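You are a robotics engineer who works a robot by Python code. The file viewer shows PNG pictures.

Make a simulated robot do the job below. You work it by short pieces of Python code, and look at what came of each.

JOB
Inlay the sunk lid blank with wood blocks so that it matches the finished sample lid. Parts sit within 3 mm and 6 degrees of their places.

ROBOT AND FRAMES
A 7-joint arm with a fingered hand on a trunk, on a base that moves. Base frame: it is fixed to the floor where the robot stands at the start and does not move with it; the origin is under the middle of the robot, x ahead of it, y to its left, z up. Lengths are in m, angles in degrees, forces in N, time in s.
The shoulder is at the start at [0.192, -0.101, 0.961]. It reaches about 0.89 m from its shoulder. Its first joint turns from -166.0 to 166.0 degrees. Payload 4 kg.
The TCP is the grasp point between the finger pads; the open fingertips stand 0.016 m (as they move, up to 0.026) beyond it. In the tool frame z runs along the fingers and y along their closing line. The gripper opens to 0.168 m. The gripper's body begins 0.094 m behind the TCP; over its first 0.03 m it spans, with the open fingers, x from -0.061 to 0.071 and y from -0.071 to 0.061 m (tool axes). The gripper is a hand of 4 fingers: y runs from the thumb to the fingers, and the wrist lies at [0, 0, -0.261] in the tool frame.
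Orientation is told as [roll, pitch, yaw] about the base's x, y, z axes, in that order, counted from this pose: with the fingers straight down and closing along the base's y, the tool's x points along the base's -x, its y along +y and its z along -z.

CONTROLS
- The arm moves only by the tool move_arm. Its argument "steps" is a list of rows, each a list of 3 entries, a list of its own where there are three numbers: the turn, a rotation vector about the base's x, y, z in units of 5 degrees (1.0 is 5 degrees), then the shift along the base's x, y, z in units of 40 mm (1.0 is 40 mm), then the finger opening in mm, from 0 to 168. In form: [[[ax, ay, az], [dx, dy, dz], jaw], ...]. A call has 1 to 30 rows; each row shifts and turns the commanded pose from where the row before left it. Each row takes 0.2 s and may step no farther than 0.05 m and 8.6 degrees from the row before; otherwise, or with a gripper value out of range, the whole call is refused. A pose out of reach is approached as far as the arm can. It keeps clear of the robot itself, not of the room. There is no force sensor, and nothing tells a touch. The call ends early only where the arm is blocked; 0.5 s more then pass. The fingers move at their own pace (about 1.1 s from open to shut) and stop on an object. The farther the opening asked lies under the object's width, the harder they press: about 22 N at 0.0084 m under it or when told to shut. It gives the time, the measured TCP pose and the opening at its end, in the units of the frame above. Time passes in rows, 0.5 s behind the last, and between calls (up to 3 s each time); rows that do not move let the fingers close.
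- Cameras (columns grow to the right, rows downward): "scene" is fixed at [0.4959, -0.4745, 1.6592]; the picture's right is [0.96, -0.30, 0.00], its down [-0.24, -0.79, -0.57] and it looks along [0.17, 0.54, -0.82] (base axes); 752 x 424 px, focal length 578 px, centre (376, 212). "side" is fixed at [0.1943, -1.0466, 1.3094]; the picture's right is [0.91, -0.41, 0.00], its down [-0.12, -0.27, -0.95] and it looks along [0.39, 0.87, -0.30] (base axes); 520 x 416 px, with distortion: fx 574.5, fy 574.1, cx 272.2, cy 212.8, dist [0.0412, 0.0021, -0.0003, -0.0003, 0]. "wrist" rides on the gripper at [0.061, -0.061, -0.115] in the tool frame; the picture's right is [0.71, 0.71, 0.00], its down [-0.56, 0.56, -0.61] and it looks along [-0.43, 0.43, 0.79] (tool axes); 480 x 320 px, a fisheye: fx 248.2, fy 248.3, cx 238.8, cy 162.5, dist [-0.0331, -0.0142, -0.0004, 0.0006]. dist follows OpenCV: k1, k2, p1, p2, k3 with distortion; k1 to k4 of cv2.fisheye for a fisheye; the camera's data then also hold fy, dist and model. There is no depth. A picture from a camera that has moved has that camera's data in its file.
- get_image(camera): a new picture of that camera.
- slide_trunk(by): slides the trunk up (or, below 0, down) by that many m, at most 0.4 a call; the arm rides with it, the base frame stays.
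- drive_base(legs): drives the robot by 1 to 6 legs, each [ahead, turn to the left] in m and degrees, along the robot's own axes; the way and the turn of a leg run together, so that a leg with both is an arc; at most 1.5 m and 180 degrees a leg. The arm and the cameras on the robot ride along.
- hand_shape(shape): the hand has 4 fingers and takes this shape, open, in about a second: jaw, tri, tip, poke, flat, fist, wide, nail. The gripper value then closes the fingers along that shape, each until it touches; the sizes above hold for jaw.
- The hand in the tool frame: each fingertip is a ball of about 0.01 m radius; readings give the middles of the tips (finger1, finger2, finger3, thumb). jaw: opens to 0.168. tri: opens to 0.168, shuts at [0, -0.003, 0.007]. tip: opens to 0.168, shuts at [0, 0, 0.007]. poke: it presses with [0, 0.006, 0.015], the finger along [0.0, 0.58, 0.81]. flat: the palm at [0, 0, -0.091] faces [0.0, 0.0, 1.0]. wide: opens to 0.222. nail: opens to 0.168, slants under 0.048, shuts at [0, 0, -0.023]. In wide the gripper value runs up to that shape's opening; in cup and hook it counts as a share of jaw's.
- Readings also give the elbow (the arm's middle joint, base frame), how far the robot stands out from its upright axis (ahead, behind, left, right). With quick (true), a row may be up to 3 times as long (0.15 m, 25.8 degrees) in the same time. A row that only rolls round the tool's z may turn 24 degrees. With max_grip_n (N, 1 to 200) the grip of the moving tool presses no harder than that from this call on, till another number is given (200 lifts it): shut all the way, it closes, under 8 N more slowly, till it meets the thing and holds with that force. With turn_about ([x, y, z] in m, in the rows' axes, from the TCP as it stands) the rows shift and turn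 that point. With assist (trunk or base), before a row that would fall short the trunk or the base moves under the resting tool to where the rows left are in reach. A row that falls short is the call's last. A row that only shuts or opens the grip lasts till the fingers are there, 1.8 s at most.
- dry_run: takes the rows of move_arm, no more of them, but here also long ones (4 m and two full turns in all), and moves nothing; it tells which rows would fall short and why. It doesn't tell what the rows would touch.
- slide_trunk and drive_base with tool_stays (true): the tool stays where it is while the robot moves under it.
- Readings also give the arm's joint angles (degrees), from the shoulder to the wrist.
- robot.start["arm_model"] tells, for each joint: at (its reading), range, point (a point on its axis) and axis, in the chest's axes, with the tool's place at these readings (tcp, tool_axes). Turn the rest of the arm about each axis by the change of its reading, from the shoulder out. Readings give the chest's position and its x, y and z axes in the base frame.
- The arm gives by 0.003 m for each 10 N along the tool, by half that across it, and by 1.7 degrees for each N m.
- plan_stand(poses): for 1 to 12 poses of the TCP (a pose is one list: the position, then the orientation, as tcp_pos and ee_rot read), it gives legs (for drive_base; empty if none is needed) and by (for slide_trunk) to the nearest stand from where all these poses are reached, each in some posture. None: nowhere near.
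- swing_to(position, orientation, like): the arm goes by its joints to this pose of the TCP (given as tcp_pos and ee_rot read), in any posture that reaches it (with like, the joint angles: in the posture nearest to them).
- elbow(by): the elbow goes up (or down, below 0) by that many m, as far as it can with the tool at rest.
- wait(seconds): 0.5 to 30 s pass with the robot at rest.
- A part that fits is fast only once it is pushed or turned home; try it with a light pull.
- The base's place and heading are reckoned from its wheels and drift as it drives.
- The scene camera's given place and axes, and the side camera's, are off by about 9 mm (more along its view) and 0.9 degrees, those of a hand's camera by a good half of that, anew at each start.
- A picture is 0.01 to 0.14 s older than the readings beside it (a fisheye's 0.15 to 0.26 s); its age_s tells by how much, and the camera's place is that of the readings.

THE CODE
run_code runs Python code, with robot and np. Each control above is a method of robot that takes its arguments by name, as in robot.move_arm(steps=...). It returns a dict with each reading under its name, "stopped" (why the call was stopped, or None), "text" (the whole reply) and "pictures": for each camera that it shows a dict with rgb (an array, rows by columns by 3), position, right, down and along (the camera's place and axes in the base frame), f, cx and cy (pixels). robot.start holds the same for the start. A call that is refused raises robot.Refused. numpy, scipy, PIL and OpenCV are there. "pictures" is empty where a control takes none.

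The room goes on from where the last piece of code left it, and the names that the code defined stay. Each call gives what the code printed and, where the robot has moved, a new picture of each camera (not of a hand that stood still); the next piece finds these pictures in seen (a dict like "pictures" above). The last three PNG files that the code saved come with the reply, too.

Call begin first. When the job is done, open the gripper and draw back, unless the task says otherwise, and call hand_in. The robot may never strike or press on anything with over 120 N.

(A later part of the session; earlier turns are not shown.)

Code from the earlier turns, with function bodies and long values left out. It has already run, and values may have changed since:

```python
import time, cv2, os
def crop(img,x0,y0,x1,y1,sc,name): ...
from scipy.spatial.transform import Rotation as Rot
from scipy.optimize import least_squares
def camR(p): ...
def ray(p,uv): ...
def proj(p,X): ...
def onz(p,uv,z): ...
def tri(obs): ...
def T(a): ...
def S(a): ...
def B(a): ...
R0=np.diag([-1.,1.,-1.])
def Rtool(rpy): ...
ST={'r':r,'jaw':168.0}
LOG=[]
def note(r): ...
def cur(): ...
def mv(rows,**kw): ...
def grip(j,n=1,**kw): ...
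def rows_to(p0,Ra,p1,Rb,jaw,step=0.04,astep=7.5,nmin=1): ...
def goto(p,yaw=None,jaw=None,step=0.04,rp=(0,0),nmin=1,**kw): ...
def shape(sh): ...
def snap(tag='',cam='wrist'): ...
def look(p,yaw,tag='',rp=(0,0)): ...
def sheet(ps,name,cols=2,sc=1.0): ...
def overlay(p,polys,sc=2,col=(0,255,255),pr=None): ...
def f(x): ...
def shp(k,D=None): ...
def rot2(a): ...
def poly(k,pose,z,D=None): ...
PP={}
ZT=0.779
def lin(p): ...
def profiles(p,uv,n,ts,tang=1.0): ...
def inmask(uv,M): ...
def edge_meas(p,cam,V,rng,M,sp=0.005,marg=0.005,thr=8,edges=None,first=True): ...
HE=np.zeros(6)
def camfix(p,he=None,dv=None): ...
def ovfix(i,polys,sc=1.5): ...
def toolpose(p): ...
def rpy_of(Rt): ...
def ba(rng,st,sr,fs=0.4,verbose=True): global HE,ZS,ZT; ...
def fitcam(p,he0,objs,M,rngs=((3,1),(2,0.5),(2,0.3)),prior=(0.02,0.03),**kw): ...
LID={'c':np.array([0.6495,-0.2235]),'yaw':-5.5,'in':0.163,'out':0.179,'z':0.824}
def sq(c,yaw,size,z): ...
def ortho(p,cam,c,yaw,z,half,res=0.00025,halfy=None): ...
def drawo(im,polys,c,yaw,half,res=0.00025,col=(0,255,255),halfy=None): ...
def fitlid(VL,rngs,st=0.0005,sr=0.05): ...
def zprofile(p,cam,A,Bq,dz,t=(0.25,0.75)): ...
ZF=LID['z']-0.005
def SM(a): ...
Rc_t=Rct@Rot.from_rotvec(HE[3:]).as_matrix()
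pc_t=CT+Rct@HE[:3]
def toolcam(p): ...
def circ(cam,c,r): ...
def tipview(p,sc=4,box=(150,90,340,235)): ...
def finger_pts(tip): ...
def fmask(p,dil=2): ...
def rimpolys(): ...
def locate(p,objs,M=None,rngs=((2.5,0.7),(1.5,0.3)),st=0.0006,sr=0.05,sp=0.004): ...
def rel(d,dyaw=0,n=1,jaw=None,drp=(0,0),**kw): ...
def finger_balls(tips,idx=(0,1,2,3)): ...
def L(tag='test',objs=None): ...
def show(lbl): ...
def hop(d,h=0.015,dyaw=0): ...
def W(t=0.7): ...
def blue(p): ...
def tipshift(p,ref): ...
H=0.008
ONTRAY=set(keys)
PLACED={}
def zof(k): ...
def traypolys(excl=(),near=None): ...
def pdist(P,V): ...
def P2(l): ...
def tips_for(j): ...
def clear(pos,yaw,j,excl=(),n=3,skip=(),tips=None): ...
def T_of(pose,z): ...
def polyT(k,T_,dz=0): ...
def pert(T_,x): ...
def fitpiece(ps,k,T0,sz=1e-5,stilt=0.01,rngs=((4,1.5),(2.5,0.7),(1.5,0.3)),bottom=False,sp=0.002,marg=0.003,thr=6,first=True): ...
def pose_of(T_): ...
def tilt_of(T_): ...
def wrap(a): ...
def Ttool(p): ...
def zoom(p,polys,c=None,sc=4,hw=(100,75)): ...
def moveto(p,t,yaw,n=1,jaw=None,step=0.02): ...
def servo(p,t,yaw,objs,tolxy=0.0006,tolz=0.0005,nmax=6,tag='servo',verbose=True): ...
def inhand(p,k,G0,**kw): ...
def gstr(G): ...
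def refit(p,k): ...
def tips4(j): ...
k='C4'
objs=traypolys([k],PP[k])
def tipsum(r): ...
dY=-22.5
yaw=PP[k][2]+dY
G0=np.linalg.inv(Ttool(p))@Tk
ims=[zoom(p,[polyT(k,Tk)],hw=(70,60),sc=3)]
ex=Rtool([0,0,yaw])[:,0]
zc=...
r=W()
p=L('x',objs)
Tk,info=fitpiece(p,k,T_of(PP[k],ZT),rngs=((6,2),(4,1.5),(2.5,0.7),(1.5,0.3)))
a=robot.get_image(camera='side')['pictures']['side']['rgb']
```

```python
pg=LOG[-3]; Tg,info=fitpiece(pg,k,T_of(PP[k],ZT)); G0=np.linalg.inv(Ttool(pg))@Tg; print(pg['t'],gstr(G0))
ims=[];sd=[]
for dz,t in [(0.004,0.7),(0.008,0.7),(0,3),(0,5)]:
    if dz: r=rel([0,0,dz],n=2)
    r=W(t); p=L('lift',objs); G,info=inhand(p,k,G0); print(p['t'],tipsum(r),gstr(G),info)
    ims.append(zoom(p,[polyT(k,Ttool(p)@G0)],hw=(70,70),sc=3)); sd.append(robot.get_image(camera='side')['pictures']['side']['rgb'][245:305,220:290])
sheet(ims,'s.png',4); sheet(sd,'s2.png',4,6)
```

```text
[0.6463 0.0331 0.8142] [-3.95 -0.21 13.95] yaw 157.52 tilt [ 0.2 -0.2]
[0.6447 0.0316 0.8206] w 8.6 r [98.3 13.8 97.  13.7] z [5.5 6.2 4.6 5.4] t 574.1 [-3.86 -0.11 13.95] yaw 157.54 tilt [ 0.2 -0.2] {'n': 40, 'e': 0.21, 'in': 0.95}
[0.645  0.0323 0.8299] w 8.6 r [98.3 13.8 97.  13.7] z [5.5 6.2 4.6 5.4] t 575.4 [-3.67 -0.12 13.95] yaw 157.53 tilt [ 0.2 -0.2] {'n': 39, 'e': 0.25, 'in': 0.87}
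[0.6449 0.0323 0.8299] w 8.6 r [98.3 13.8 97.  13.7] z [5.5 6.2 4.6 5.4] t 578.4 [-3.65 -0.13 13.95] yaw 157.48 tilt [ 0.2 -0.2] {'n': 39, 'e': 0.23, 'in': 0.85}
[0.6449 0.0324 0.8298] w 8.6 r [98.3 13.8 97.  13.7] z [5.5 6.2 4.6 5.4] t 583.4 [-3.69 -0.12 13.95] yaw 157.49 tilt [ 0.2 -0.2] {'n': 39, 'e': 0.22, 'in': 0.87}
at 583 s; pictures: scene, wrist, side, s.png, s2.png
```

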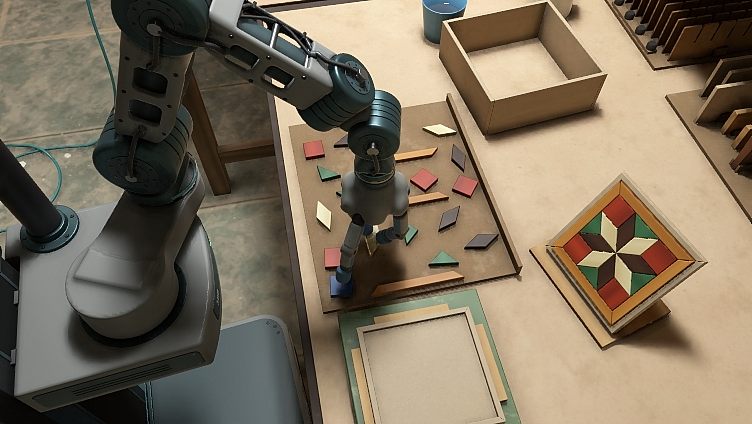

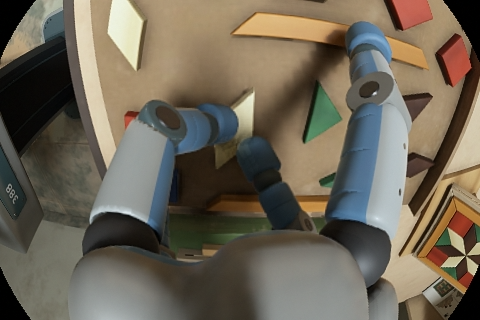

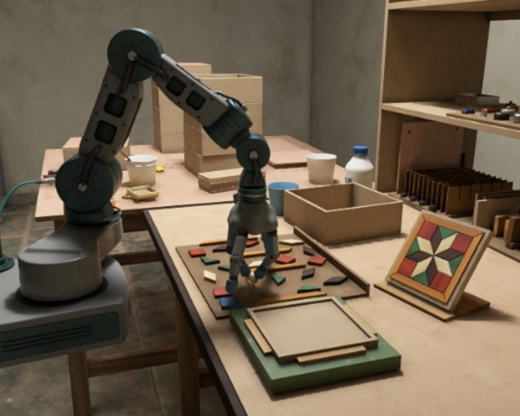

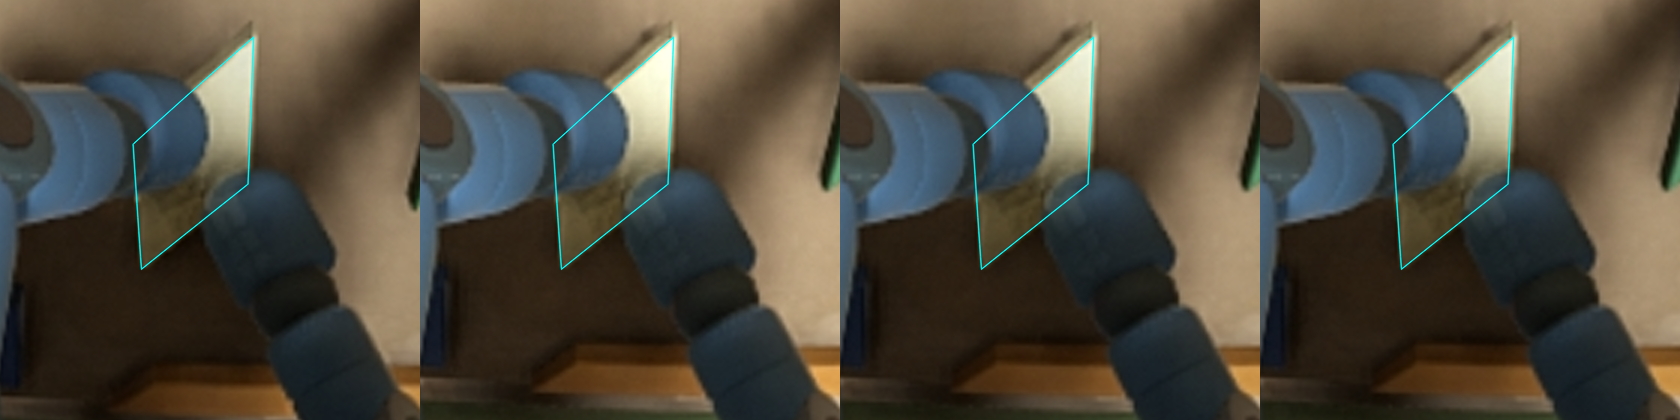

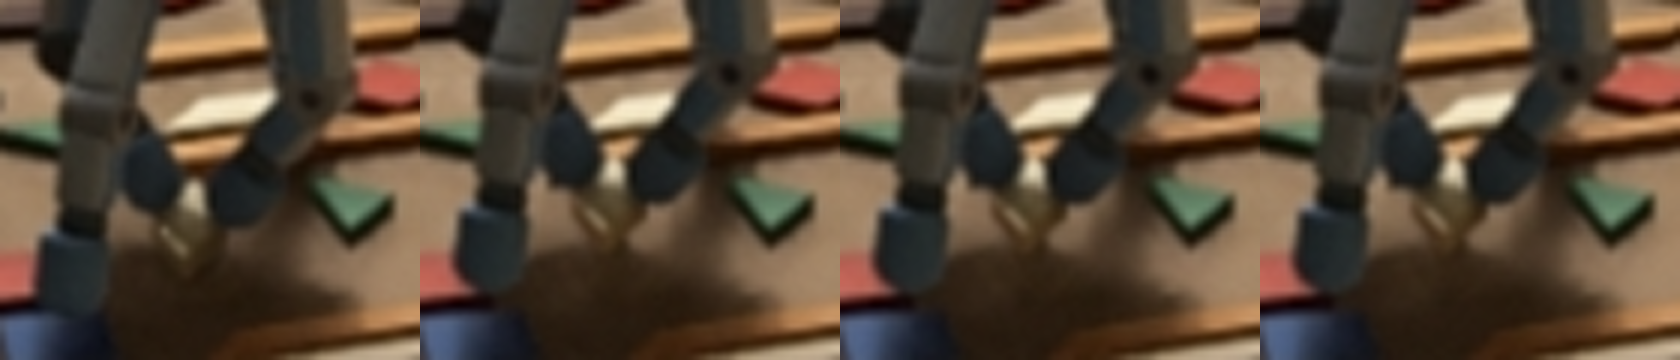

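```python
G=G0.copy(); G[:3,3]=[-0.00369,-0.00012,0.01395]
rel([0,0,0.818-p['t'][2]],n=3); W(); p=L('x',objs); rel([0,0,0.8142-p['t'][2]]); r=W(); p=L('x',objs); print(p['t'],tipsum(r))
PP[k]=pose_of(Ttool(p)@G); refit(p,k)
r=grip(14); r=W(); p=L('x',objs); print(p['t'],tipsum(r)); refit(p,k)
rel([0,0,0.006]); r=W(); p=L('x',objs); print(p['t'],tipsum(r)); refit(p,k)
def nailtry(k,yaw,j0,j1,zc=0.8125,F=200,off=(0,0),lift=0.008):
    global p
    grip(j0,max_grip_n=200); W(); p=L('x',objs)
    c=PP[k][:2]+rot2(PP[k][2])@np.array(off)
    p=servo(p,np.r_[c,0.819],yaw,objs,0.0005,0.001,nmax=8)
    rel([0,0,zc-p['t'][2]],n=2); r=W(); p=L('x',objs); print(' down',p['t'],tipsum(r))
    r=grip(j1,max_grip_n=F); r=W(1.0); p=L('x',objs); print(' shut',p['t'],tipsum(r)); Tk=refit(p,k); G0=np.linalg.inv(Ttool(p))@Tk; print('  ',gstr(G0))
    for dz in (0.003,lift):
        rel([0,0,dz],n=2); r=W(); p=L('lift',objs); G,info=inhand(p,k,G0); print(' lift',p['t'],tipsum(r),gstr(G),info)
    return G0
yaw=PP[k][2]+dY
G0=nailtry(k,yaw,11,5)
sheet([zoom(p,[polyT(k,Ttool(p)@G0)],hw=(70,70),sc=4)],'s.png',1)
```

```text
[0.6462 0.0333 0.8141] w 8.6 r [98.3 13.8 97.  13.7] z [5.5 6.2 4.6 5.4] t 586.5
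C4 moved [-0.16 -0.18 -0.12] {'n': 40, 'e': 0.21, 'in': 0.95}
[0.6463 0.0335 0.814 ] w 14.7 r [124.4  17.5 123.5  17.6] z [-12.5   6.8 -11.3   6.9] t 588.1
C4 moved [-0.02  0.09 -0.33] {'n': 43, 'e': 0.16, 'in': 0.95}
[0.6449 0.034  0.8205] w 14.7 r [124.4  17.5 123.5  17.6] z [-12.5   6.8 -11.3   6.9] t 589.4
C4 moved [ 0.22  0.37 -0.01] {'n': 44, 'e': 0.17, 'in': 0.98}
servo 1 [-0.21  0.31  0.7 ] [  -0.04    0.41 -138.45] 128
 down [0.6439 0.0308 0.8138] w 11.4 r [123.9  14.2 124.4  14.4] z [-12.1   6.9 -13.    5.5] t 593.6
 shut [0.6439 0.0311 0.8135] w 10.8 r [ 99.4  13.9 104.1  12.7] z [3.8 6.2 2.3 5.8] t 595.6
C4 moved [ 0.05 -0.31  0.12] {'n': 39, 'e': 0.15, 'in': 0.95}
   [-0.34 -0.21 13.36] yaw 157.40 tilt [-0.   0.2]
 lift [0.6438 0.0309 0.8147] w 10.8 r [96.8 13.9 98.  12.7] z [4.8 6.2 5.  5.8] t 597.2 [-0.25 -0.2  13.36] yaw 157.39 tilt [-0.   0.2] {'n': 38, 'e': 0.15, 'in': 0.95}
 lift [0.6444 0.03   0.8225] w 10.8 r [96.8 13.9 98.  12.7] z [4.8 6.2 5.  5.8] t 598.7 [-0.05 -0.25 13.36] yaw 157.59 tilt [-0.   0.2] {'n': 38, 'e': 0.2, 'in': 0.92}
at 599 s; pictures: scene, wrist, side, s.png
```

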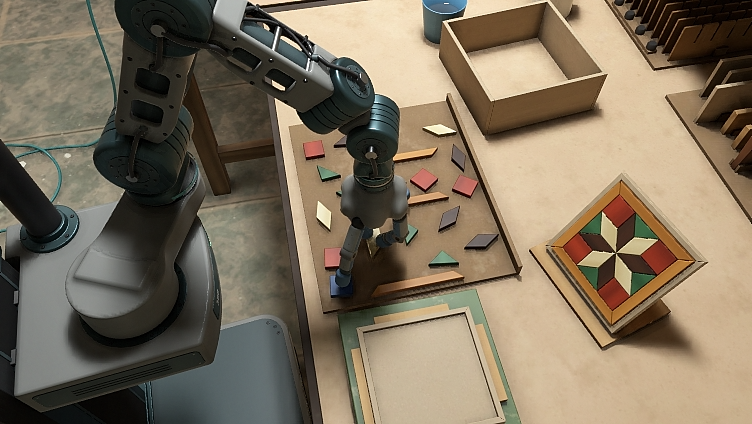

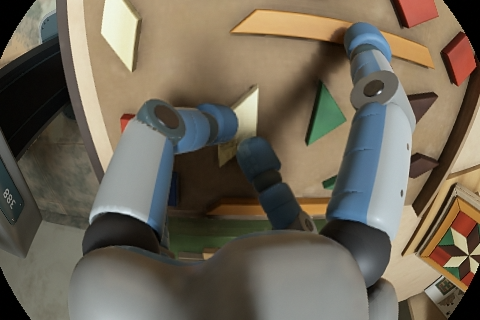

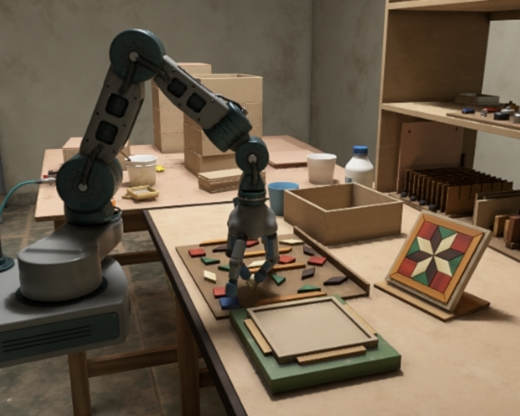

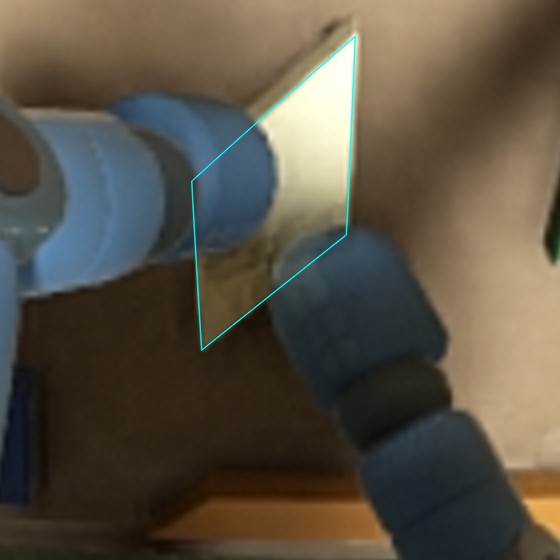

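```python
def setdown(k,G,j):
    global p
    rel([0,0,ZT+G[2,3]+0.003-p['t'][2]],n=3); W(); p=L('x',objs); rel([0,0,ZT+G[2,3]-p['t'][2]]); r=W(); p=L('x',objs)
    PP[k]=pose_of(Ttool(p)@G); r=grip(j); r=W(); rel([0,0,0.007]); r=W(); p=L('x',objs); refit(p,k)
setdown(k,G0,14)
yaw=PP[k][2]+dY
G0=nailtry(k,yaw,11,0,F=3)
rel([0,0,0.015],n=1); rel([0.03,0,0],dyaw=15,n=2); rel([-0.03,0,0],dyaw=-15,n=2); r=W(); p=L('lift',objs); G,info=inhand(p,k,G0); print(' lift',p['t'],tipsum(r),gstr(G),info)
sheet([zoom(p,[polyT(k,Ttool(p)@G0)],hw=(70,70),sc=4)],'s.png',1)
```

```text
C4 moved [-0.1   0.28 -0.15] {'n': 42, 'e': 0.14, 'in': 0.9}
servo 3 [-0.21  0.36  0.02] [   0.21    0.01 -138.46] 127
 down [0.6423 0.031  0.8138] w 11.7 r [124.5  14.7 124.4  14.3] z [-13.4   6.4 -12.9   5. ] t 611.4
 shut [0.6425 0.031  0.815 ] w 4.1 r [112.2  12.4 111.9  11.9] z [-3.3  7.4 -3.1  6.2] t 613.1
C4 moved [-0.06  0.32 -0.1 ] {'n': 37, 'e': 0.19, 'in': 0.95}
   [ 0.26  0.3  14.84] yaw 157.58 tilt [-0.   0.4]
 lift [0.6421 0.0301 0.8152] w 3.5 r [112.2  12.4 111.9  11.9] z [-3.3  7.4 -3.1  6.2] t 614.5 [ 0.38  0.73 14.84] yaw 157.66 tilt [-0.   0.4] {'n': 38, 'e': 0.13, 'in': 0.84}
 lift [0.6421 0.0304 0.8243] w 0.2 r [118.4   8.2 116.7   7.1] z [-7.1  6.7 -7.4  7.2] t 616.2 [ 1.91 -2.91 14.83] yaw 164.03 tilt [-0.   0.4] {'n': 28, 'e': 0.1, 'in': 0.96}
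 lift [0.6436 0.0296 0.8367] w 0.2 r [118.2   8.2 117.6   7.1] z [-7.4  6.7 -6.6  7.2] t 620.5 [-2.76 -3.27 14.83] yaw 164.36 tilt [-0.1  0.3] {'n': 13, 'e': 0.13, 'in': 0.92}
at 621 s; pictures: scene, wrist, side, s.png
```

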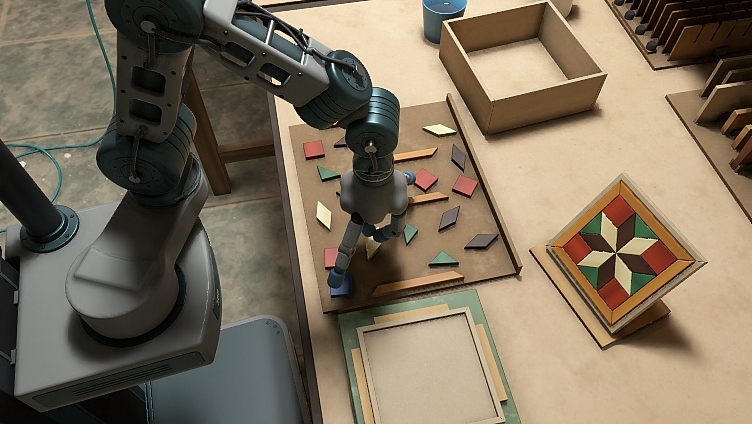

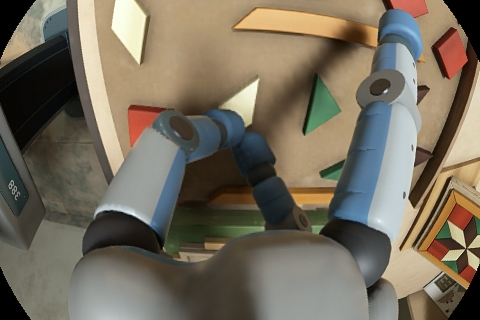

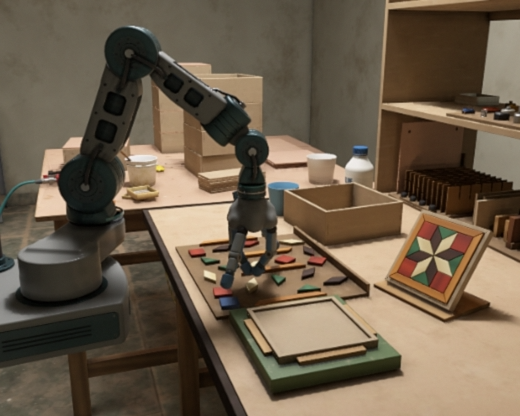

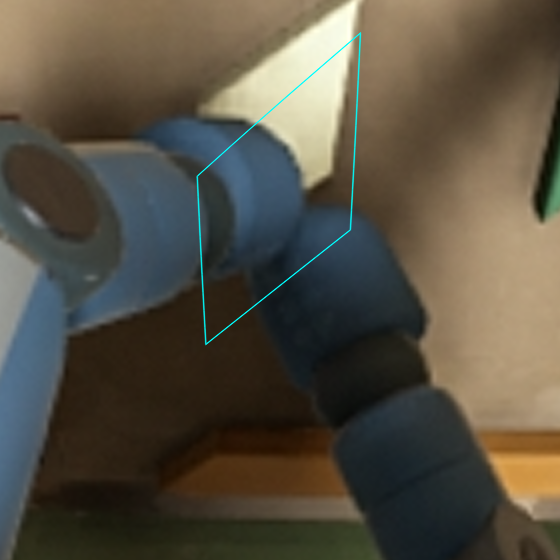

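```python
WIDE=((7,2.5),(4,1.5),(2.5,0.7),(1.5,0.3))
def refit(p,k,q=False,rngs=WIDE):
    Tk,info=fitpiece(p,k,T_of(PP[k],zof(k)),rngs=rngs); d=pose_of(Tk)-PP[k]; d[2]=wrap(d[2])
    if not q: print(k,'moved',np.round(d*[1000,1000,1],2),info)
    PP[k]=pose_of(Tk); return Tk
def trial(k,dY,j0,j1,zc,F,off=(0,0),jo=None):
    global p
    grip(j0,max_grip_n=200); W(); p=L('x',objs); refit(p,k,True); yaw=PP[k][2]+dY
    c=PP[k][:2]+rot2(PP[k][2])@np.array(off)
    p=servo(p,np.r_[c,0.818],yaw,objs,0.0005,0.001,nmax=8,verbose=False)
    rel([0,0,zc-p['t'][2]],n=2); r=W(); p=L('x',objs); Tk=refit(p,k,True); G=np.linalg.inv(Ttool(p))@Tk
    print(f'j0 {j0} j1 {j1} zc {zc} F {F}\n down',np.round(G[:3,3]*1000,1),tipsum(r))
    r=grip(j1,max_grip_n=F); r=W(1.0); p=L('x',objs); Tk=refit(p,k,True); G0=np.linalg.inv(Ttool(p))@Tk; print(' shut',np.round(G0[:3,3]*1000,1),tipsum(r)); r0=r
    rel([0,0,0.824-zc],n=3); r=W(1.5); p=L('lift',objs); G,info=inhand(p,k,G0)
    ok=np.linalg.norm(G[:3,3]-G0[:3,3])<0.0015 and info['in']>0.6 and abs(r['gripper_width']-r0['gripper_width'])<0.0025
    print(' lift',np.round(G[:3,3]*1000,1),info,tipsum(r),'HELD' if ok else 'no')
    return ok,G0
grip(20,max_grip_n=200); W(); p=L('x',objs); refit(p,k)
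for a in [(13,5,0.8125,200),(13,0,0.811,5),(11,0,0.811,3),(13,5,0.811,200),(11,0,0.8125,8)]:
    ok,G0=trial(k,dY,*a)
    if ok: setdown(k,G0,16)
    else: grip(20,max_grip_n=200); W(); p=L('x',objs); refit(p,k)
```

```text
C4 moved [-0.6  -1.15 -5.83] {'n': 50, 'e': 0.1, 'in': 0.92}
j0 13 j1 5 zc 0.8125 F 200
 down [-1.   0.4 13.2] w 13.1 r [123.9  15.7 123.8  15.3] z [-13.5   7.4 -12.3   7. ] t 638.1
 shut [-0.7 -0.3 13.8] w 9.2 r [ 98.4  12.8 106.   12.8] z [4.9 5.7 0.4 6.3] t 640.0
 lift [-0.5 -0.4 13.8] {'n': 39, 'e': 0.16, 'in': 1.0} w 9.2 r [98.4 12.8 98.  12.8] z [4.9 5.7 5.2 6.3] t 642.6 HELD
C4 moved [-0.24  0.2   0.05] {'n': 44, 'e': 0.15, 'in': 0.95}
j0 13 j1 0 zc 0.811 F 5
 down [ 1.3 -0.5 12.5] w 12.4 r [123.4  15.5 124.4  15.8] z [-11.9   7.4 -12.8   6.8] t 653.7
 shut [ 1.4 -0.3 14.5] w 3.3 r [103.7  13.5 104.9  12.8] z [2.  6.4 0.4 7.2] t 655.4
 lift [ 1.5 -0.2 14.5] {'n': 39, 'e': 0.11, 'in': 0.9} w 3.2 r [103.2  13.5 103.3  12.8] z [1.2 6.4 3.3 7.2] t 657.9 HELD
C4 moved [ 0.21 -0.19 -0.55] {'n': 44, 'e': 0.17, 'in': 0.98}
j0 11 j1 0 zc 0.811 F 3
 down [ 0.2  0.4 13.5] w 9.8 r [125.   14.4 124.6  15.8] z [-13.    7.3 -12.2   7.5] t 672.4
 shut [ 0.2 -0.3 14.9] w 2.8 r [114.5  13.1 113.8  13. ] z [-5.   8.8 -4.7  8. ] t 674.1
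 lift [ 0.6 -0.3 14.9] {'n': 38, 'e': 0.14, 'in': 1.0} w 2.4 r [115.7  13.1 110.8  13.1] z [-5.3  8.8 -2.4  7. ] t 676.9 HELD
C4 moved [-0.05  0.06 -0.3 ] {'n': 43, 'e': 0.14, 'in': 1.0}
j0 13 j1 5 zc 0.811 F 200
 down [ 0.1 -0.3 12.2] w 14.4 r [123.8  14.3 123.6  16. ] z [-13.    6.2 -12.8   5.7] t 687.4
 shut [ 0.  -0.8 12.5] w 13.1 r [ 96.6  11.5 102.7  13.6] z [4.5 5.1 1.8 4.7] t 689.3
 lift [ 0.1 -0.6 12.5] {'n': 40, 'e': 0.16, 'in': 1.0} w 13.4 r [96.6 12.8 98.2 13.6] z [4.5 4.6 5.2 4.7] t 691.9 HELD
C4 moved [ 0.01  0.06 -0.29] {'n': 42, 'e': 0.1, 'in': 1.0}
j0 11 j1 0 zc 0.8125 F 8
 down [-0.4 -0.3 13.4] w 11.4 r [124.4  14.2 125.2  14.9] z [-12.6   6.6 -12.8   6.2] t 704.9
 shut [-0.5 -0.  14.6] w 4.4 r [104.6  12.8 106.   13. ] z [2.  7.  2.5 7.6] t 706.7
 lift [-0.3  0.5 14.6] {'n': 38, 'e': 0.12, 'in': 1.0} w 4.6 r [ 97.8  13.1 108.2  12.5] z [5.1 7.9 0.6 6.8] t 709.2 HELD
C4 moved [-0.13  0.54 -0.31] {'n': 45, 'e': 0.1, 'in': 1.0}
at 715 s; pictures: scene, wrist, side
```

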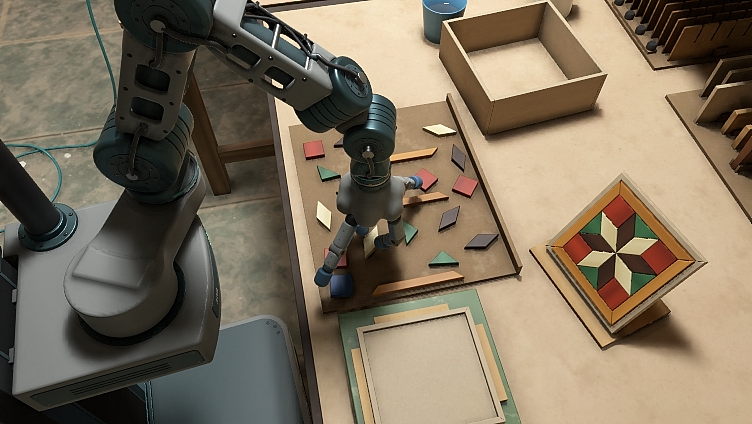

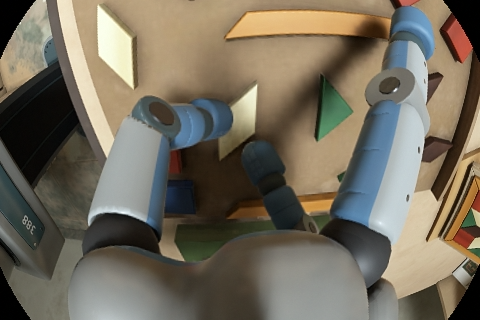

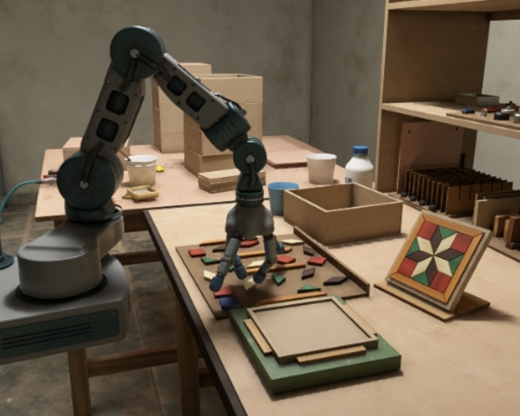

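```python
def hover(k,dY,j,off=(0,0),yawhint=None,z=0.825):
    global p,objs
    objs=traypolys([k],PP[k]); c=PP[k][:2]+rot2(PP[k][2])@np.array(off); yaw=PP[k][2]+dY
    if yawhint is not None: yaw=yawhint+wrap(yaw-yawhint)
    t,_=cur(); goto(np.r_[t[:2],0.885]); goto(np.r_[c,0.885],yaw,jaw=j,max_grip_n=200); goto(np.r_[c,z]); r=W(); p=L('pick',objs); refit(p,k); print(r['joint angles'])
k='S2'; dY=-180
hover(k,dY,20,yawhint=0)
ok,G0=trial(k,dY,2,0,0.811,200)
sheet([zoom(p,[polyT(k,Ttool(p)@G0)],hw=(120,110),sc=3)],'s.png',1)
```

```text
S2 moved [ 0.03 -0.05  0.18] {'n': 137, 'e': 0.21, 'in': 0.97}
[-54.7, 45.7, 29.6, 101.9, -0.3, 48.5, -75.3]
j0 2 j1 0 zc 0.811 F 200
 down [-0.2 -0.  15.2] w 0.0 r [96.4  8.  96.8  5.3] z [4.8 7.  5.5 6.1] t 731.8
 shut [-0.3  0.2 15.1] w 0.0 r [96.4  8.  96.8  3.4] z [4.8 7.  5.5 4.2] t 738.0
 lift [ 9.8 -0.3 15.1] {'n': 16, 'e': 0.25, 'in': 0.81} w 0.0 r [96.4  8.  96.8  5.7] z [4.8 7.  5.5 5.8] t 740.5 no
at 741 s; pictures: scene, wrist, side, s.png
```

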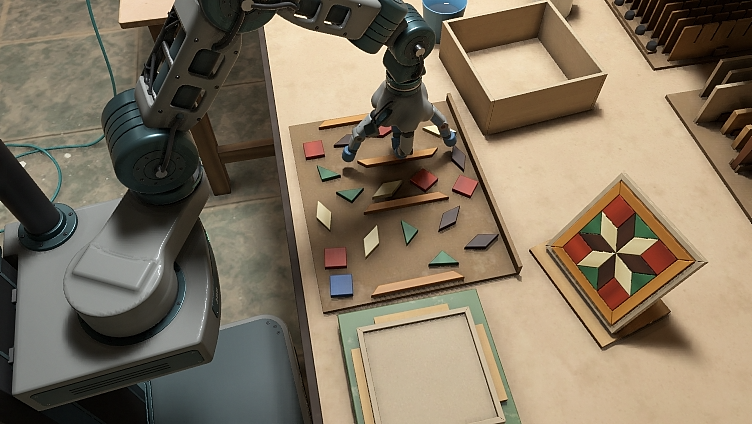

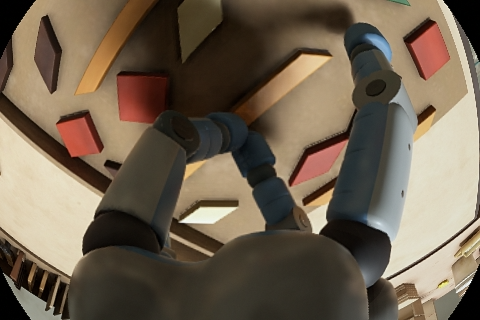

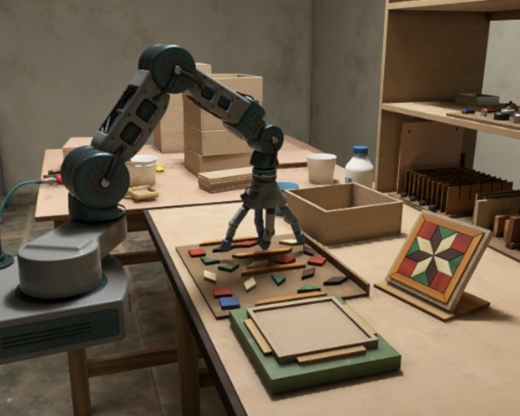

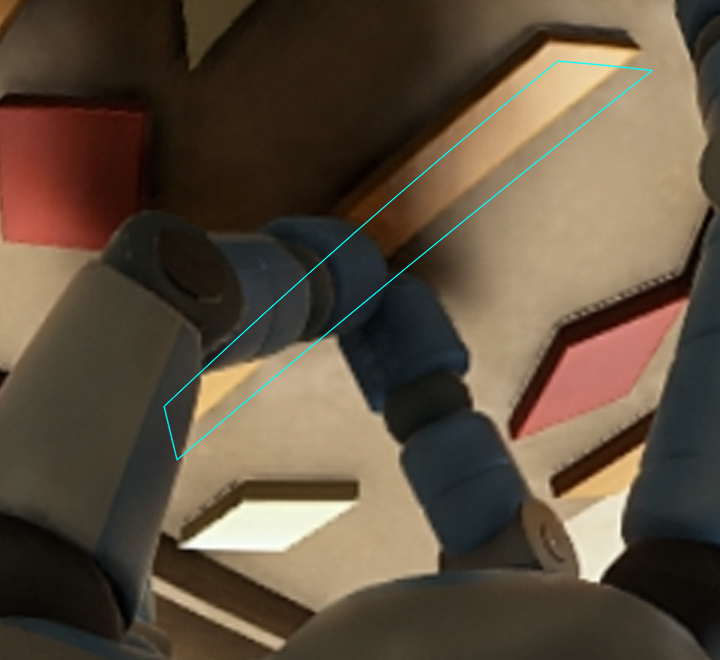

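```python
grip(20); W(); p=L('x',objs); refit(p,k)
ok,G0=trial(k,dY,6,0,0.811,200)
sheet([zoom(p,[polyT(k,Ttool(p)@G0)],hw=(120,110),sc=3)],'s.png',1)
```

```text
S2 moved [-0.4   0.01 -0.01] {'n': 135, 'e': 0.2, 'in': 0.99}
j0 6 j1 0 zc 0.811 F 200
 down [-0.2  0.5 11.7] w 5.7 r [124.7  12.5 123.9  13.3] z [-12.9   6.4 -12.3   6.6] t 753.3
 shut [-0.4  0.2 12.1] w 4.2 r [111.3   8.3 111.1   7.9] z [-2.7  4.7 -2.   4.8] t 755.1
 lift [-0.7  0.  12.1] {'n': 100, 'e': 0.22, 'in': 0.73} w 3.9 r [98.2  8.3 97.4  7.9] z [5.3 4.7 5.1 4.8] t 757.7 HELD
at 758 s; pictures: scene, wrist, side, s.png
```

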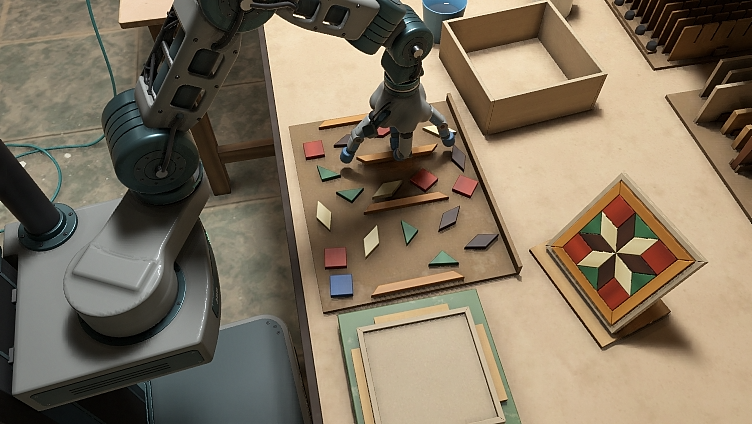

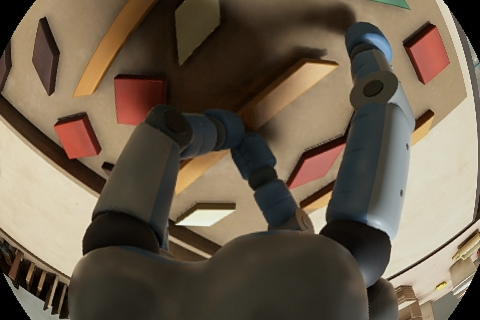

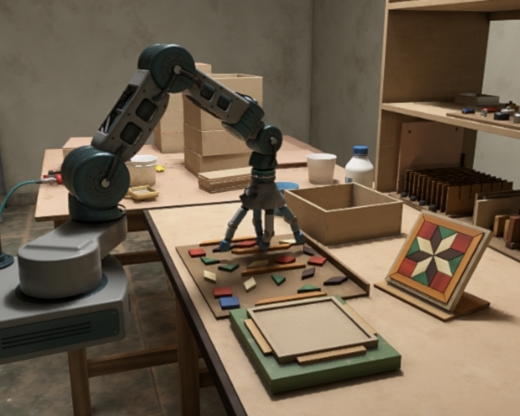

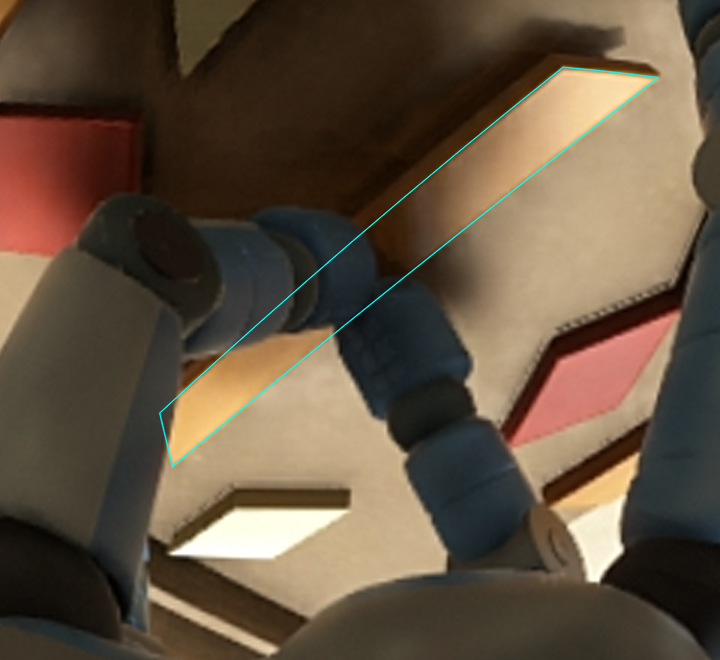

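```python
A_=0.038; W_=0.016; FH=A_*(1+np.sqrt(0.5))
def lid2w(l): return np.r_[LID['c']+rot2(LID['yaw'])@np.array(l[:2]),l[2]+LID['yaw']]
def w2lid(w): return np.r_[(np.array(w[:2])-LID['c'])@rot2(LID['yaw']),wrap(w[2]-LID['yaw'])]
SLOT={}
for i in range(4):
    a=90*i
    SLOT[f's{i}']=np.r_[rot2(a)@[FH+W_/2,0],a+90]
    SLOT[f'r{i}']=np.r_[rot2(a)@[FH-A_/2,FH-A_/2],0]
    SLOT[f'g{i}']=np.r_[rot2(a)@[FH-A_/np.sqrt(2)/3,0],a+90]
    rr=A_*np.cos(np.pi/8)
    SLOT[f'd{i}']=np.r_[rot2(a+22.5)@[rr,0],a+22.5]
    SLOT[f'c{i}']=np.r_[rot2(a+67.5)@[rr,0],a+67.5]
def lidobjs(excl=()):
    o=[sq(LID['c'],LID['yaw'],LID['out'],LID['z'])]
    Vi=sq(LID['c'],LID['yaw'],LID['in'],LID['z'])   # corners (+,+),(-,+),(-,-),(+,-)
    for side,(a,b) in {'s1':(1,0),'s2':(2,1),'s3':(3,2),'s0':(0,3)}.items():
        if side not in PLACED.values(): o.append(('edge',Vi[a],Vi[b]))
    return o+[poly(k,PP[k],ZF+H) for k in PLACED if k not in excl]
def locate(p,objs,M=None,rngs=((2.5,0.7),(1.5,0.3)),st=0.0006,sr=0.05,sp=0.004,held=None):
    M=fmask(p) if M is None else M; p['M']=M; dv=np.zeros(6)
    if held is not None:
        kk,G=held; q=toolcam(p); pts=np.vstack([np.linspace(V[i],V[(i+1)%len(V)],8) for V in (polyT(kk,G),polyT(kk,G,-H)) for i in range(len(V))])
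        Mh=np.zeros_like(M); cv2.fillConvexPoly(Mh,cv2.convexHull(np.round(proj(q,pts)).astype(np.int32)),1); M=M*(1-cv2.dilate(Mh,np.ones((5,5),np.uint8)))
    for rng,fs in rngs:
        cam=camfix(p,HE,dv); X=[];U=[];Nn=[]
        for V in objs:
            ed=None
            if isinstance(V,tuple): V=np.array(V[1:]); ed=[0]
            for e,t,u,n,g in edge_meas(p,cam,V,rng,M,sp=sp,edges=ed): X.append(V[e]*(1-t)+V[(e+1)%len(V)]*t);U.append(u);Nn.append(n)
        if len(X)<5: p['nloc']=0; p['eloc']=9; break
        X,U,Nn=map(np.array,(X,U,Nn))
        def f(d):
            res=((proj(camfix(p,HE,d),X)-U)*Nn).sum(1); res=np.sign(res)*fs*np.sqrt(np.log1p((res/fs)**2))/0.6
            return np.r_[res,d[:3]/st,d[3:]/np.radians(sr)]
        so=least_squares(f,dv,x_scale=0.001,max_nfev=15); dv=so.x; p['nloc']=len(X); p['eloc']=np.median(np.abs(so.fun[:len(X)]))*.6
    p['dv']=dv; cam=camfix(p,HE,dv); p['C']=cam
    Rt=camR(cam)@Rc_t.T; p['Rt']=Rt; p['t']=cam['position']-Rt@pc_t
    return p
HELD=[None]
def L(tag='test',objs=None):
    p=snap(tag); return locate(p,objs or lidobjs(),st=0.0008,held=HELD[0])
def tool_for(Tp,G):
    """upright tool pose that puts the held piece at Tp"""
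    g=pose_of(np.block([[R0,np.zeros((3,1))],[np.zeros((1,3)),np.ones((1,1))]])@G)  # piece pose for a tool at origin, yaw 0
    yaw=pose_of(Tp)[2]-g[2]; t=Tp[:3,3]-Rtool([0,0,yaw])@G[:3,3]; return t,yaw
def pieceerr(p,G,tgt):
    e=pose_of(Ttool(p)@G)-tgt; e[2]=wrap(e[2]); return np.r_[e[:2]@rot2(LID['yaw'])*1000,e[2]]
def align(k,G,tgt,zb,tol=0.00035,tolyaw=0.25,nmax=12,tolz=0.001):
    """bring the held piece over tgt with its bottom at zb"""
    global p
    for i in range(nmax):
        t,yaw=tool_for(T_of(tgt,zb+H),G); yaw=ST['yaw']+wrap(yaw-ST['yaw']); e=pieceerr(p,G,tgt); ez=t[2]-p['t'][2]
        if np.hypot(*e[:2])<tol*1000 and abs(e[2])<tolyaw and abs(ez)<tolz: break
        if np.hypot(*e[:2])<tol*1000 and abs(e[2])<tolyaw: rel([0,0,ez],n=1+int(abs(ez)/0.008))
        else:
            Tn=Ttool(p)@G; d=np.r_[tgt[:2]-Tn[:2,3],ez if abs(ez)>tolz*0.6 else 0]
            rv=Rot.from_matrix(Rtool([0,0,yaw])@p['Rt'].T).as_rotvec(degrees=True)
            rel(d,dyaw=-e[2] if abs(e[2])>0.1 else 0,drp=rv[:2] if np.hypot(*rv[:2])>0.3 else (0,0),n=1+int(np.linalg.norm(d)/0.008)); ST['yaw']=yaw
        W(); p=L('align',objs)
    print('align',i,pieceerr(p,G,tgt).round(2),'bottom',round((Ttool(p)@G)[2,3]-H,4),rpy_of(p['Rt']).round(2),p['nloc'],round(p['eloc'],2))
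def carry(k,G,tgt,yawhint,zb=0.838):
    global p,objs
    ONTRAY.discard(k); HELD[0]=(k,G); objs=lidobjs()
    t,yaw=tool_for(T_of(tgt,zb+H),G); yaw=yawhint+wrap(yaw-yawhint)
    c,_=cur(); goto(np.r_[c[:2],0.89],step=0.015); goto(np.r_[t[:2],0.89],yaw,step=0.025); goto(t,step=0.015); r=W(); p=L('carry',objs); print(tipsum(r),r['joint angles'])
def view(p,extra=(),sc=3,hw=(160,130),c=None):
    return zoom(p,[o if not isinstance(o,tuple) else np.array(o[1:]) for o in objs]+list(extra),hw=hw,sc=sc,c=c)
G=G0.copy(); slot='s1'; tl=SLOT[slot].copy(); tl[1]=0.0730; tgt=lid2w(tl)
carry(k,G,tgt,0)
G1,info=inhand(p,k,G); print(gstr(G),gstr(G1),info)
G2,info=inhand(p,k,G,sz=0.0005,stilt=2); print(gstr(G2),info)
align(k,G,tgt,0.828)
sheet([view(p,[polyT(k,Ttool(p)@G)])],'s.png',1)
```

```text
w 3.8 r [98.2  8.3 97.4  7.9] z [5.3 4.7 5.1 4.8] t 764.5 [-29.9, 72.5, 16.1, 115.9, 0.1, 48.2, -127.1]
[-0.36  0.15 12.09] yaw 0.12 tilt [0.  0.1] [-0.37  0.33 12.09] yaw 0.26 tilt [0.  0.1] {'n': 107, 'e': 0.16, 'in': 0.7}
[-0.43  0.31 12.23] yaw 1.00 tilt [1.9 3. ] {'n': 104, 'e': 0.12, 'in': 0.79}
align 2 [ 0.28  0.12 -0.17] bottom 0.8289 [ 0.13  0.22 -5.47] 103 0.13
at 767 s; pictures: scene, wrist, side, s.png
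```

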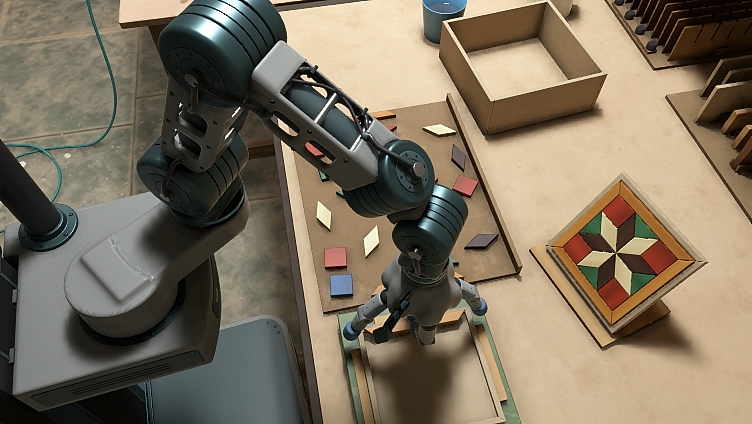

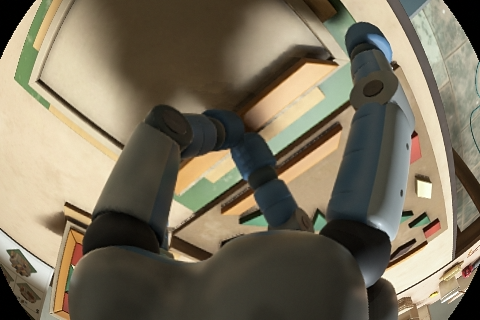

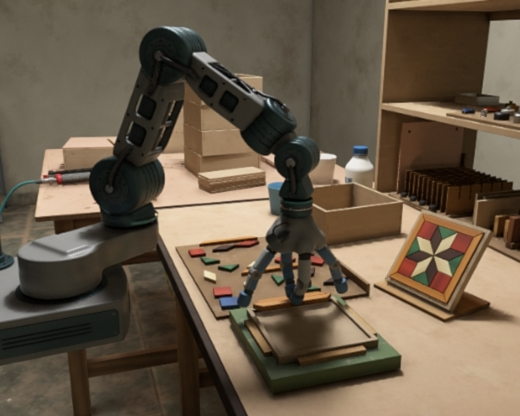

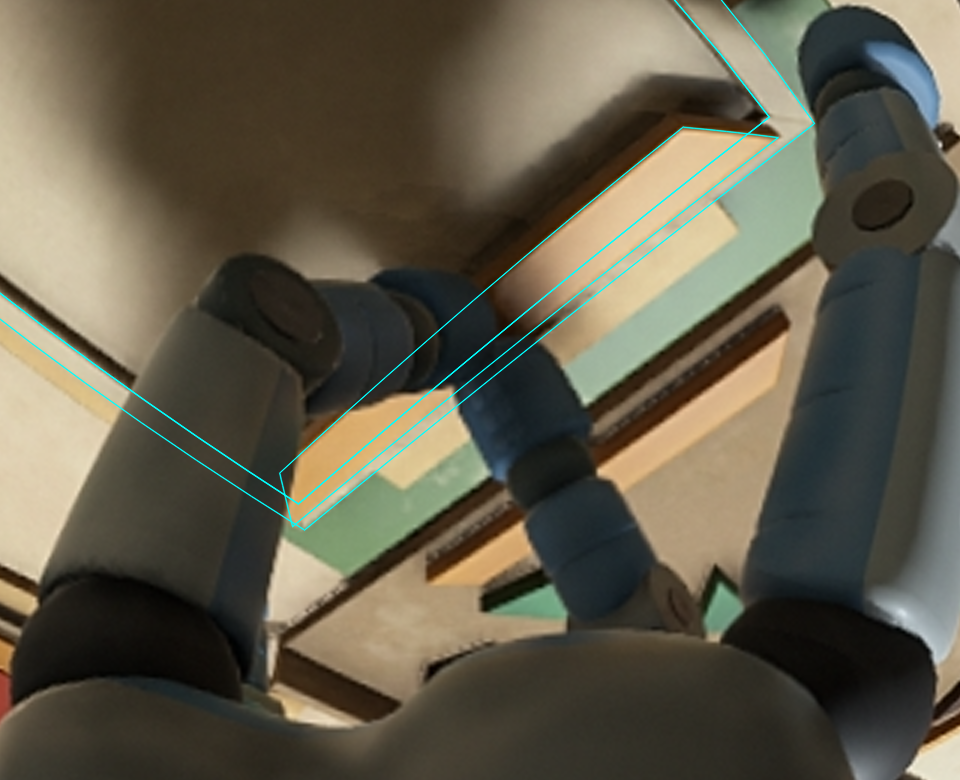

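```python
def lower(k,G,tgt,zb):
    global p
    dz=zb-((Ttool(p)@G)[2,3]-H); rel([0,0,dz],n=1+int(abs(dz)/0.003)); r=W(); p=L('lower',objs); G1,info=inhand(p,k,G)
    print('lower',zb,'bottom',round((Ttool(p)@G)[2,3]-H,4),'err',pieceerr(p,G,tgt).round(2),'seen',pieceerr(p,G1,tgt).round(2),info,tipsum(r)); return G1
for zb in (0.8245,0.8222,0.8203): lower(k,G,tgt,zb)
sheet([view(p,[polyT(k,Ttool(p)@G)])],'s.png',1)
```

```text
lower 0.8245 bottom 0.8247 err [ 0.21  0.2  -0.18] seen [ 1.28 -0.19  0.13] {'n': 105, 'e': 0.29, 'in': 0.73} w 3.5 r [98.2  8.3 97.4  7.9] z [5.3 4.7 5.1 4.8] t 768.7
lower 0.8222 bottom 0.8217 err [ 0.33  0.06 -0.21] seen [ 1.42 -0.4   0.11] {'n': 106, 'e': 0.24, 'in': 0.73} w 3.5 r [98.2  8.2 97.4  7.9] z [5.3 4.7 5.1 4.8] t 769.8
lower 0.8203 bottom 0.8212 err [ 0.2  -0.01 -0.07] seen [ 1.39 -0.45  0.43] {'n': 106, 'e': 0.21, 'in': 0.75} w 3.5 r [98.2  8.2 97.4  7.9] z [5.3 4.7 5.1 4.8] t 771.0
at 771 s; pictures: scene, wrist, side, s.png
```

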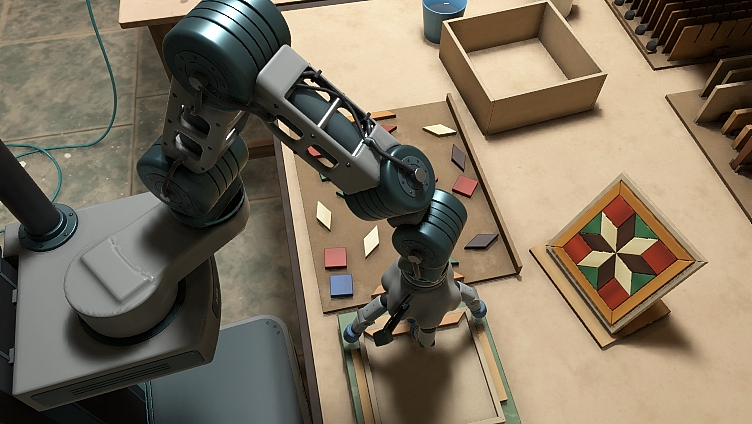

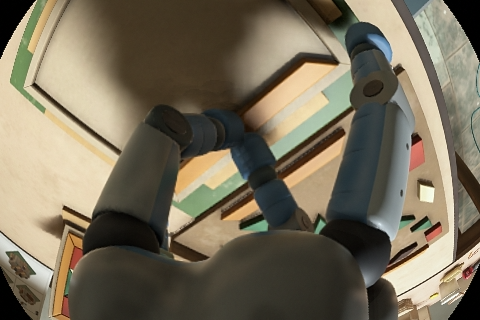

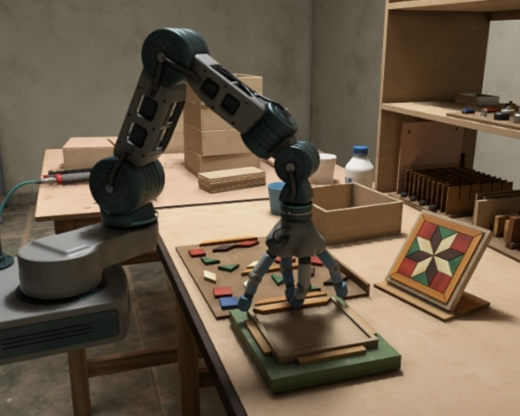

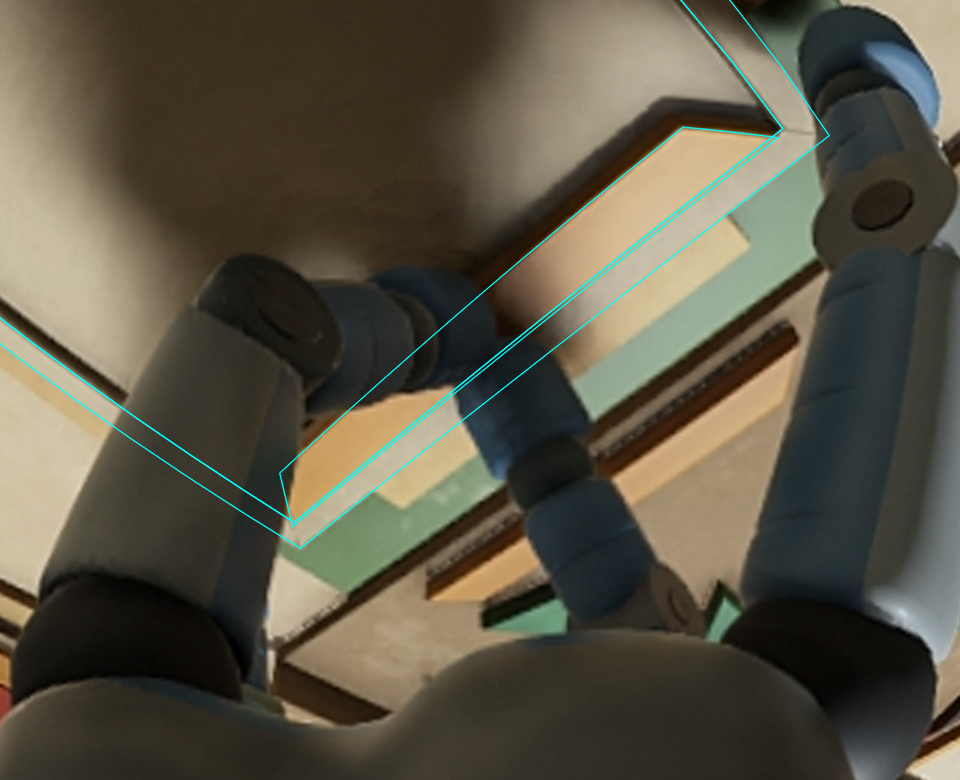

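```python
def release(k,G,slot,j):
    global p,objs
    PP[k]=pose_of(Ttool(p)@G); r=grip(j,max_grip_n=200); W(0.6); rel([0,0,0.008],n=2); HELD[0]=None; PLACED[k]=slot
    rel([0,0,0.022],n=2); grip(110); W(); objs=lidobjs([k]); p=L('after',objs); before=PP[k].copy(); Tk=refit(p,k,rngs=((2.5,0.7),(1.5,0.3)))
    e=w2lid(PP[k])-SLOT[slot]; print(k,slot,'off nominal',np.round(e[:2]*1000,2),round((e[2]+45)%90-45,2)); objs=lidobjs()
def lidortho(p,z=None,res=0.00025,half=0.1,draw=True):
    im=ortho(p,p['C'],LID['c'],LID['yaw'],ZF+H if z is None else z,half,res)
    if draw: drawo(im,[poly(k,PP[k],0) for k in PLACED],LID['c'],LID['yaw'],half,res)
    return im
lower(k,G,tgt,0.8198)
release(k,G,slot,9)
pa=p; goto(np.r_[lid2w([0,0.04,0])[:2],0.865],-140); W(); p=L('after',lidobjs([k])); refit(p,k,rngs=((2.5,0.7),(1.5,0.3))); print(w2lid(PP[k]))
T6,info=fitpiece([pa,p],k,T_of(PP[k],ZF+H),sz=0.003,stilt=3,rngs=((2,0.5),(1.5,0.3))); print(w2lid(pose_of(T6)),T6[2,3],tilt_of(T6),info)
sheet([lidortho(pa),lidortho(p)],'s.png',2)
```

```text
lower 0.8198 bottom 0.8211 err [ 0.23  0.   -0.07] seen [ 1.41 -0.41  0.41] {'n': 106, 'e': 0.21, 'in': 0.75} w 3.5 r [98.2  8.2 97.4  7.9] z [5.3 4.7 5.1 4.8] t 772.0
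S2 moved [0.23 0.24 0.08] {'n': 155, 'e': 0.22, 'in': 0.81}
S2 s1 off nominal [0.44 0.39] 0.01
S2 moved [ 0.26 -0.31 -0.1 ] {'n': 119, 'e': 0.19, 'in': 0.8}
[  0.0007   0.073  179.905 ]
[  0.0004   0.0731 179.9271] 0.8288864629734729 [-0.2 -0.3] {'n': 274, 'e': 0.2, 'in': 0.8}
at 782 s; pictures: scene, wrist, side, s.png
```

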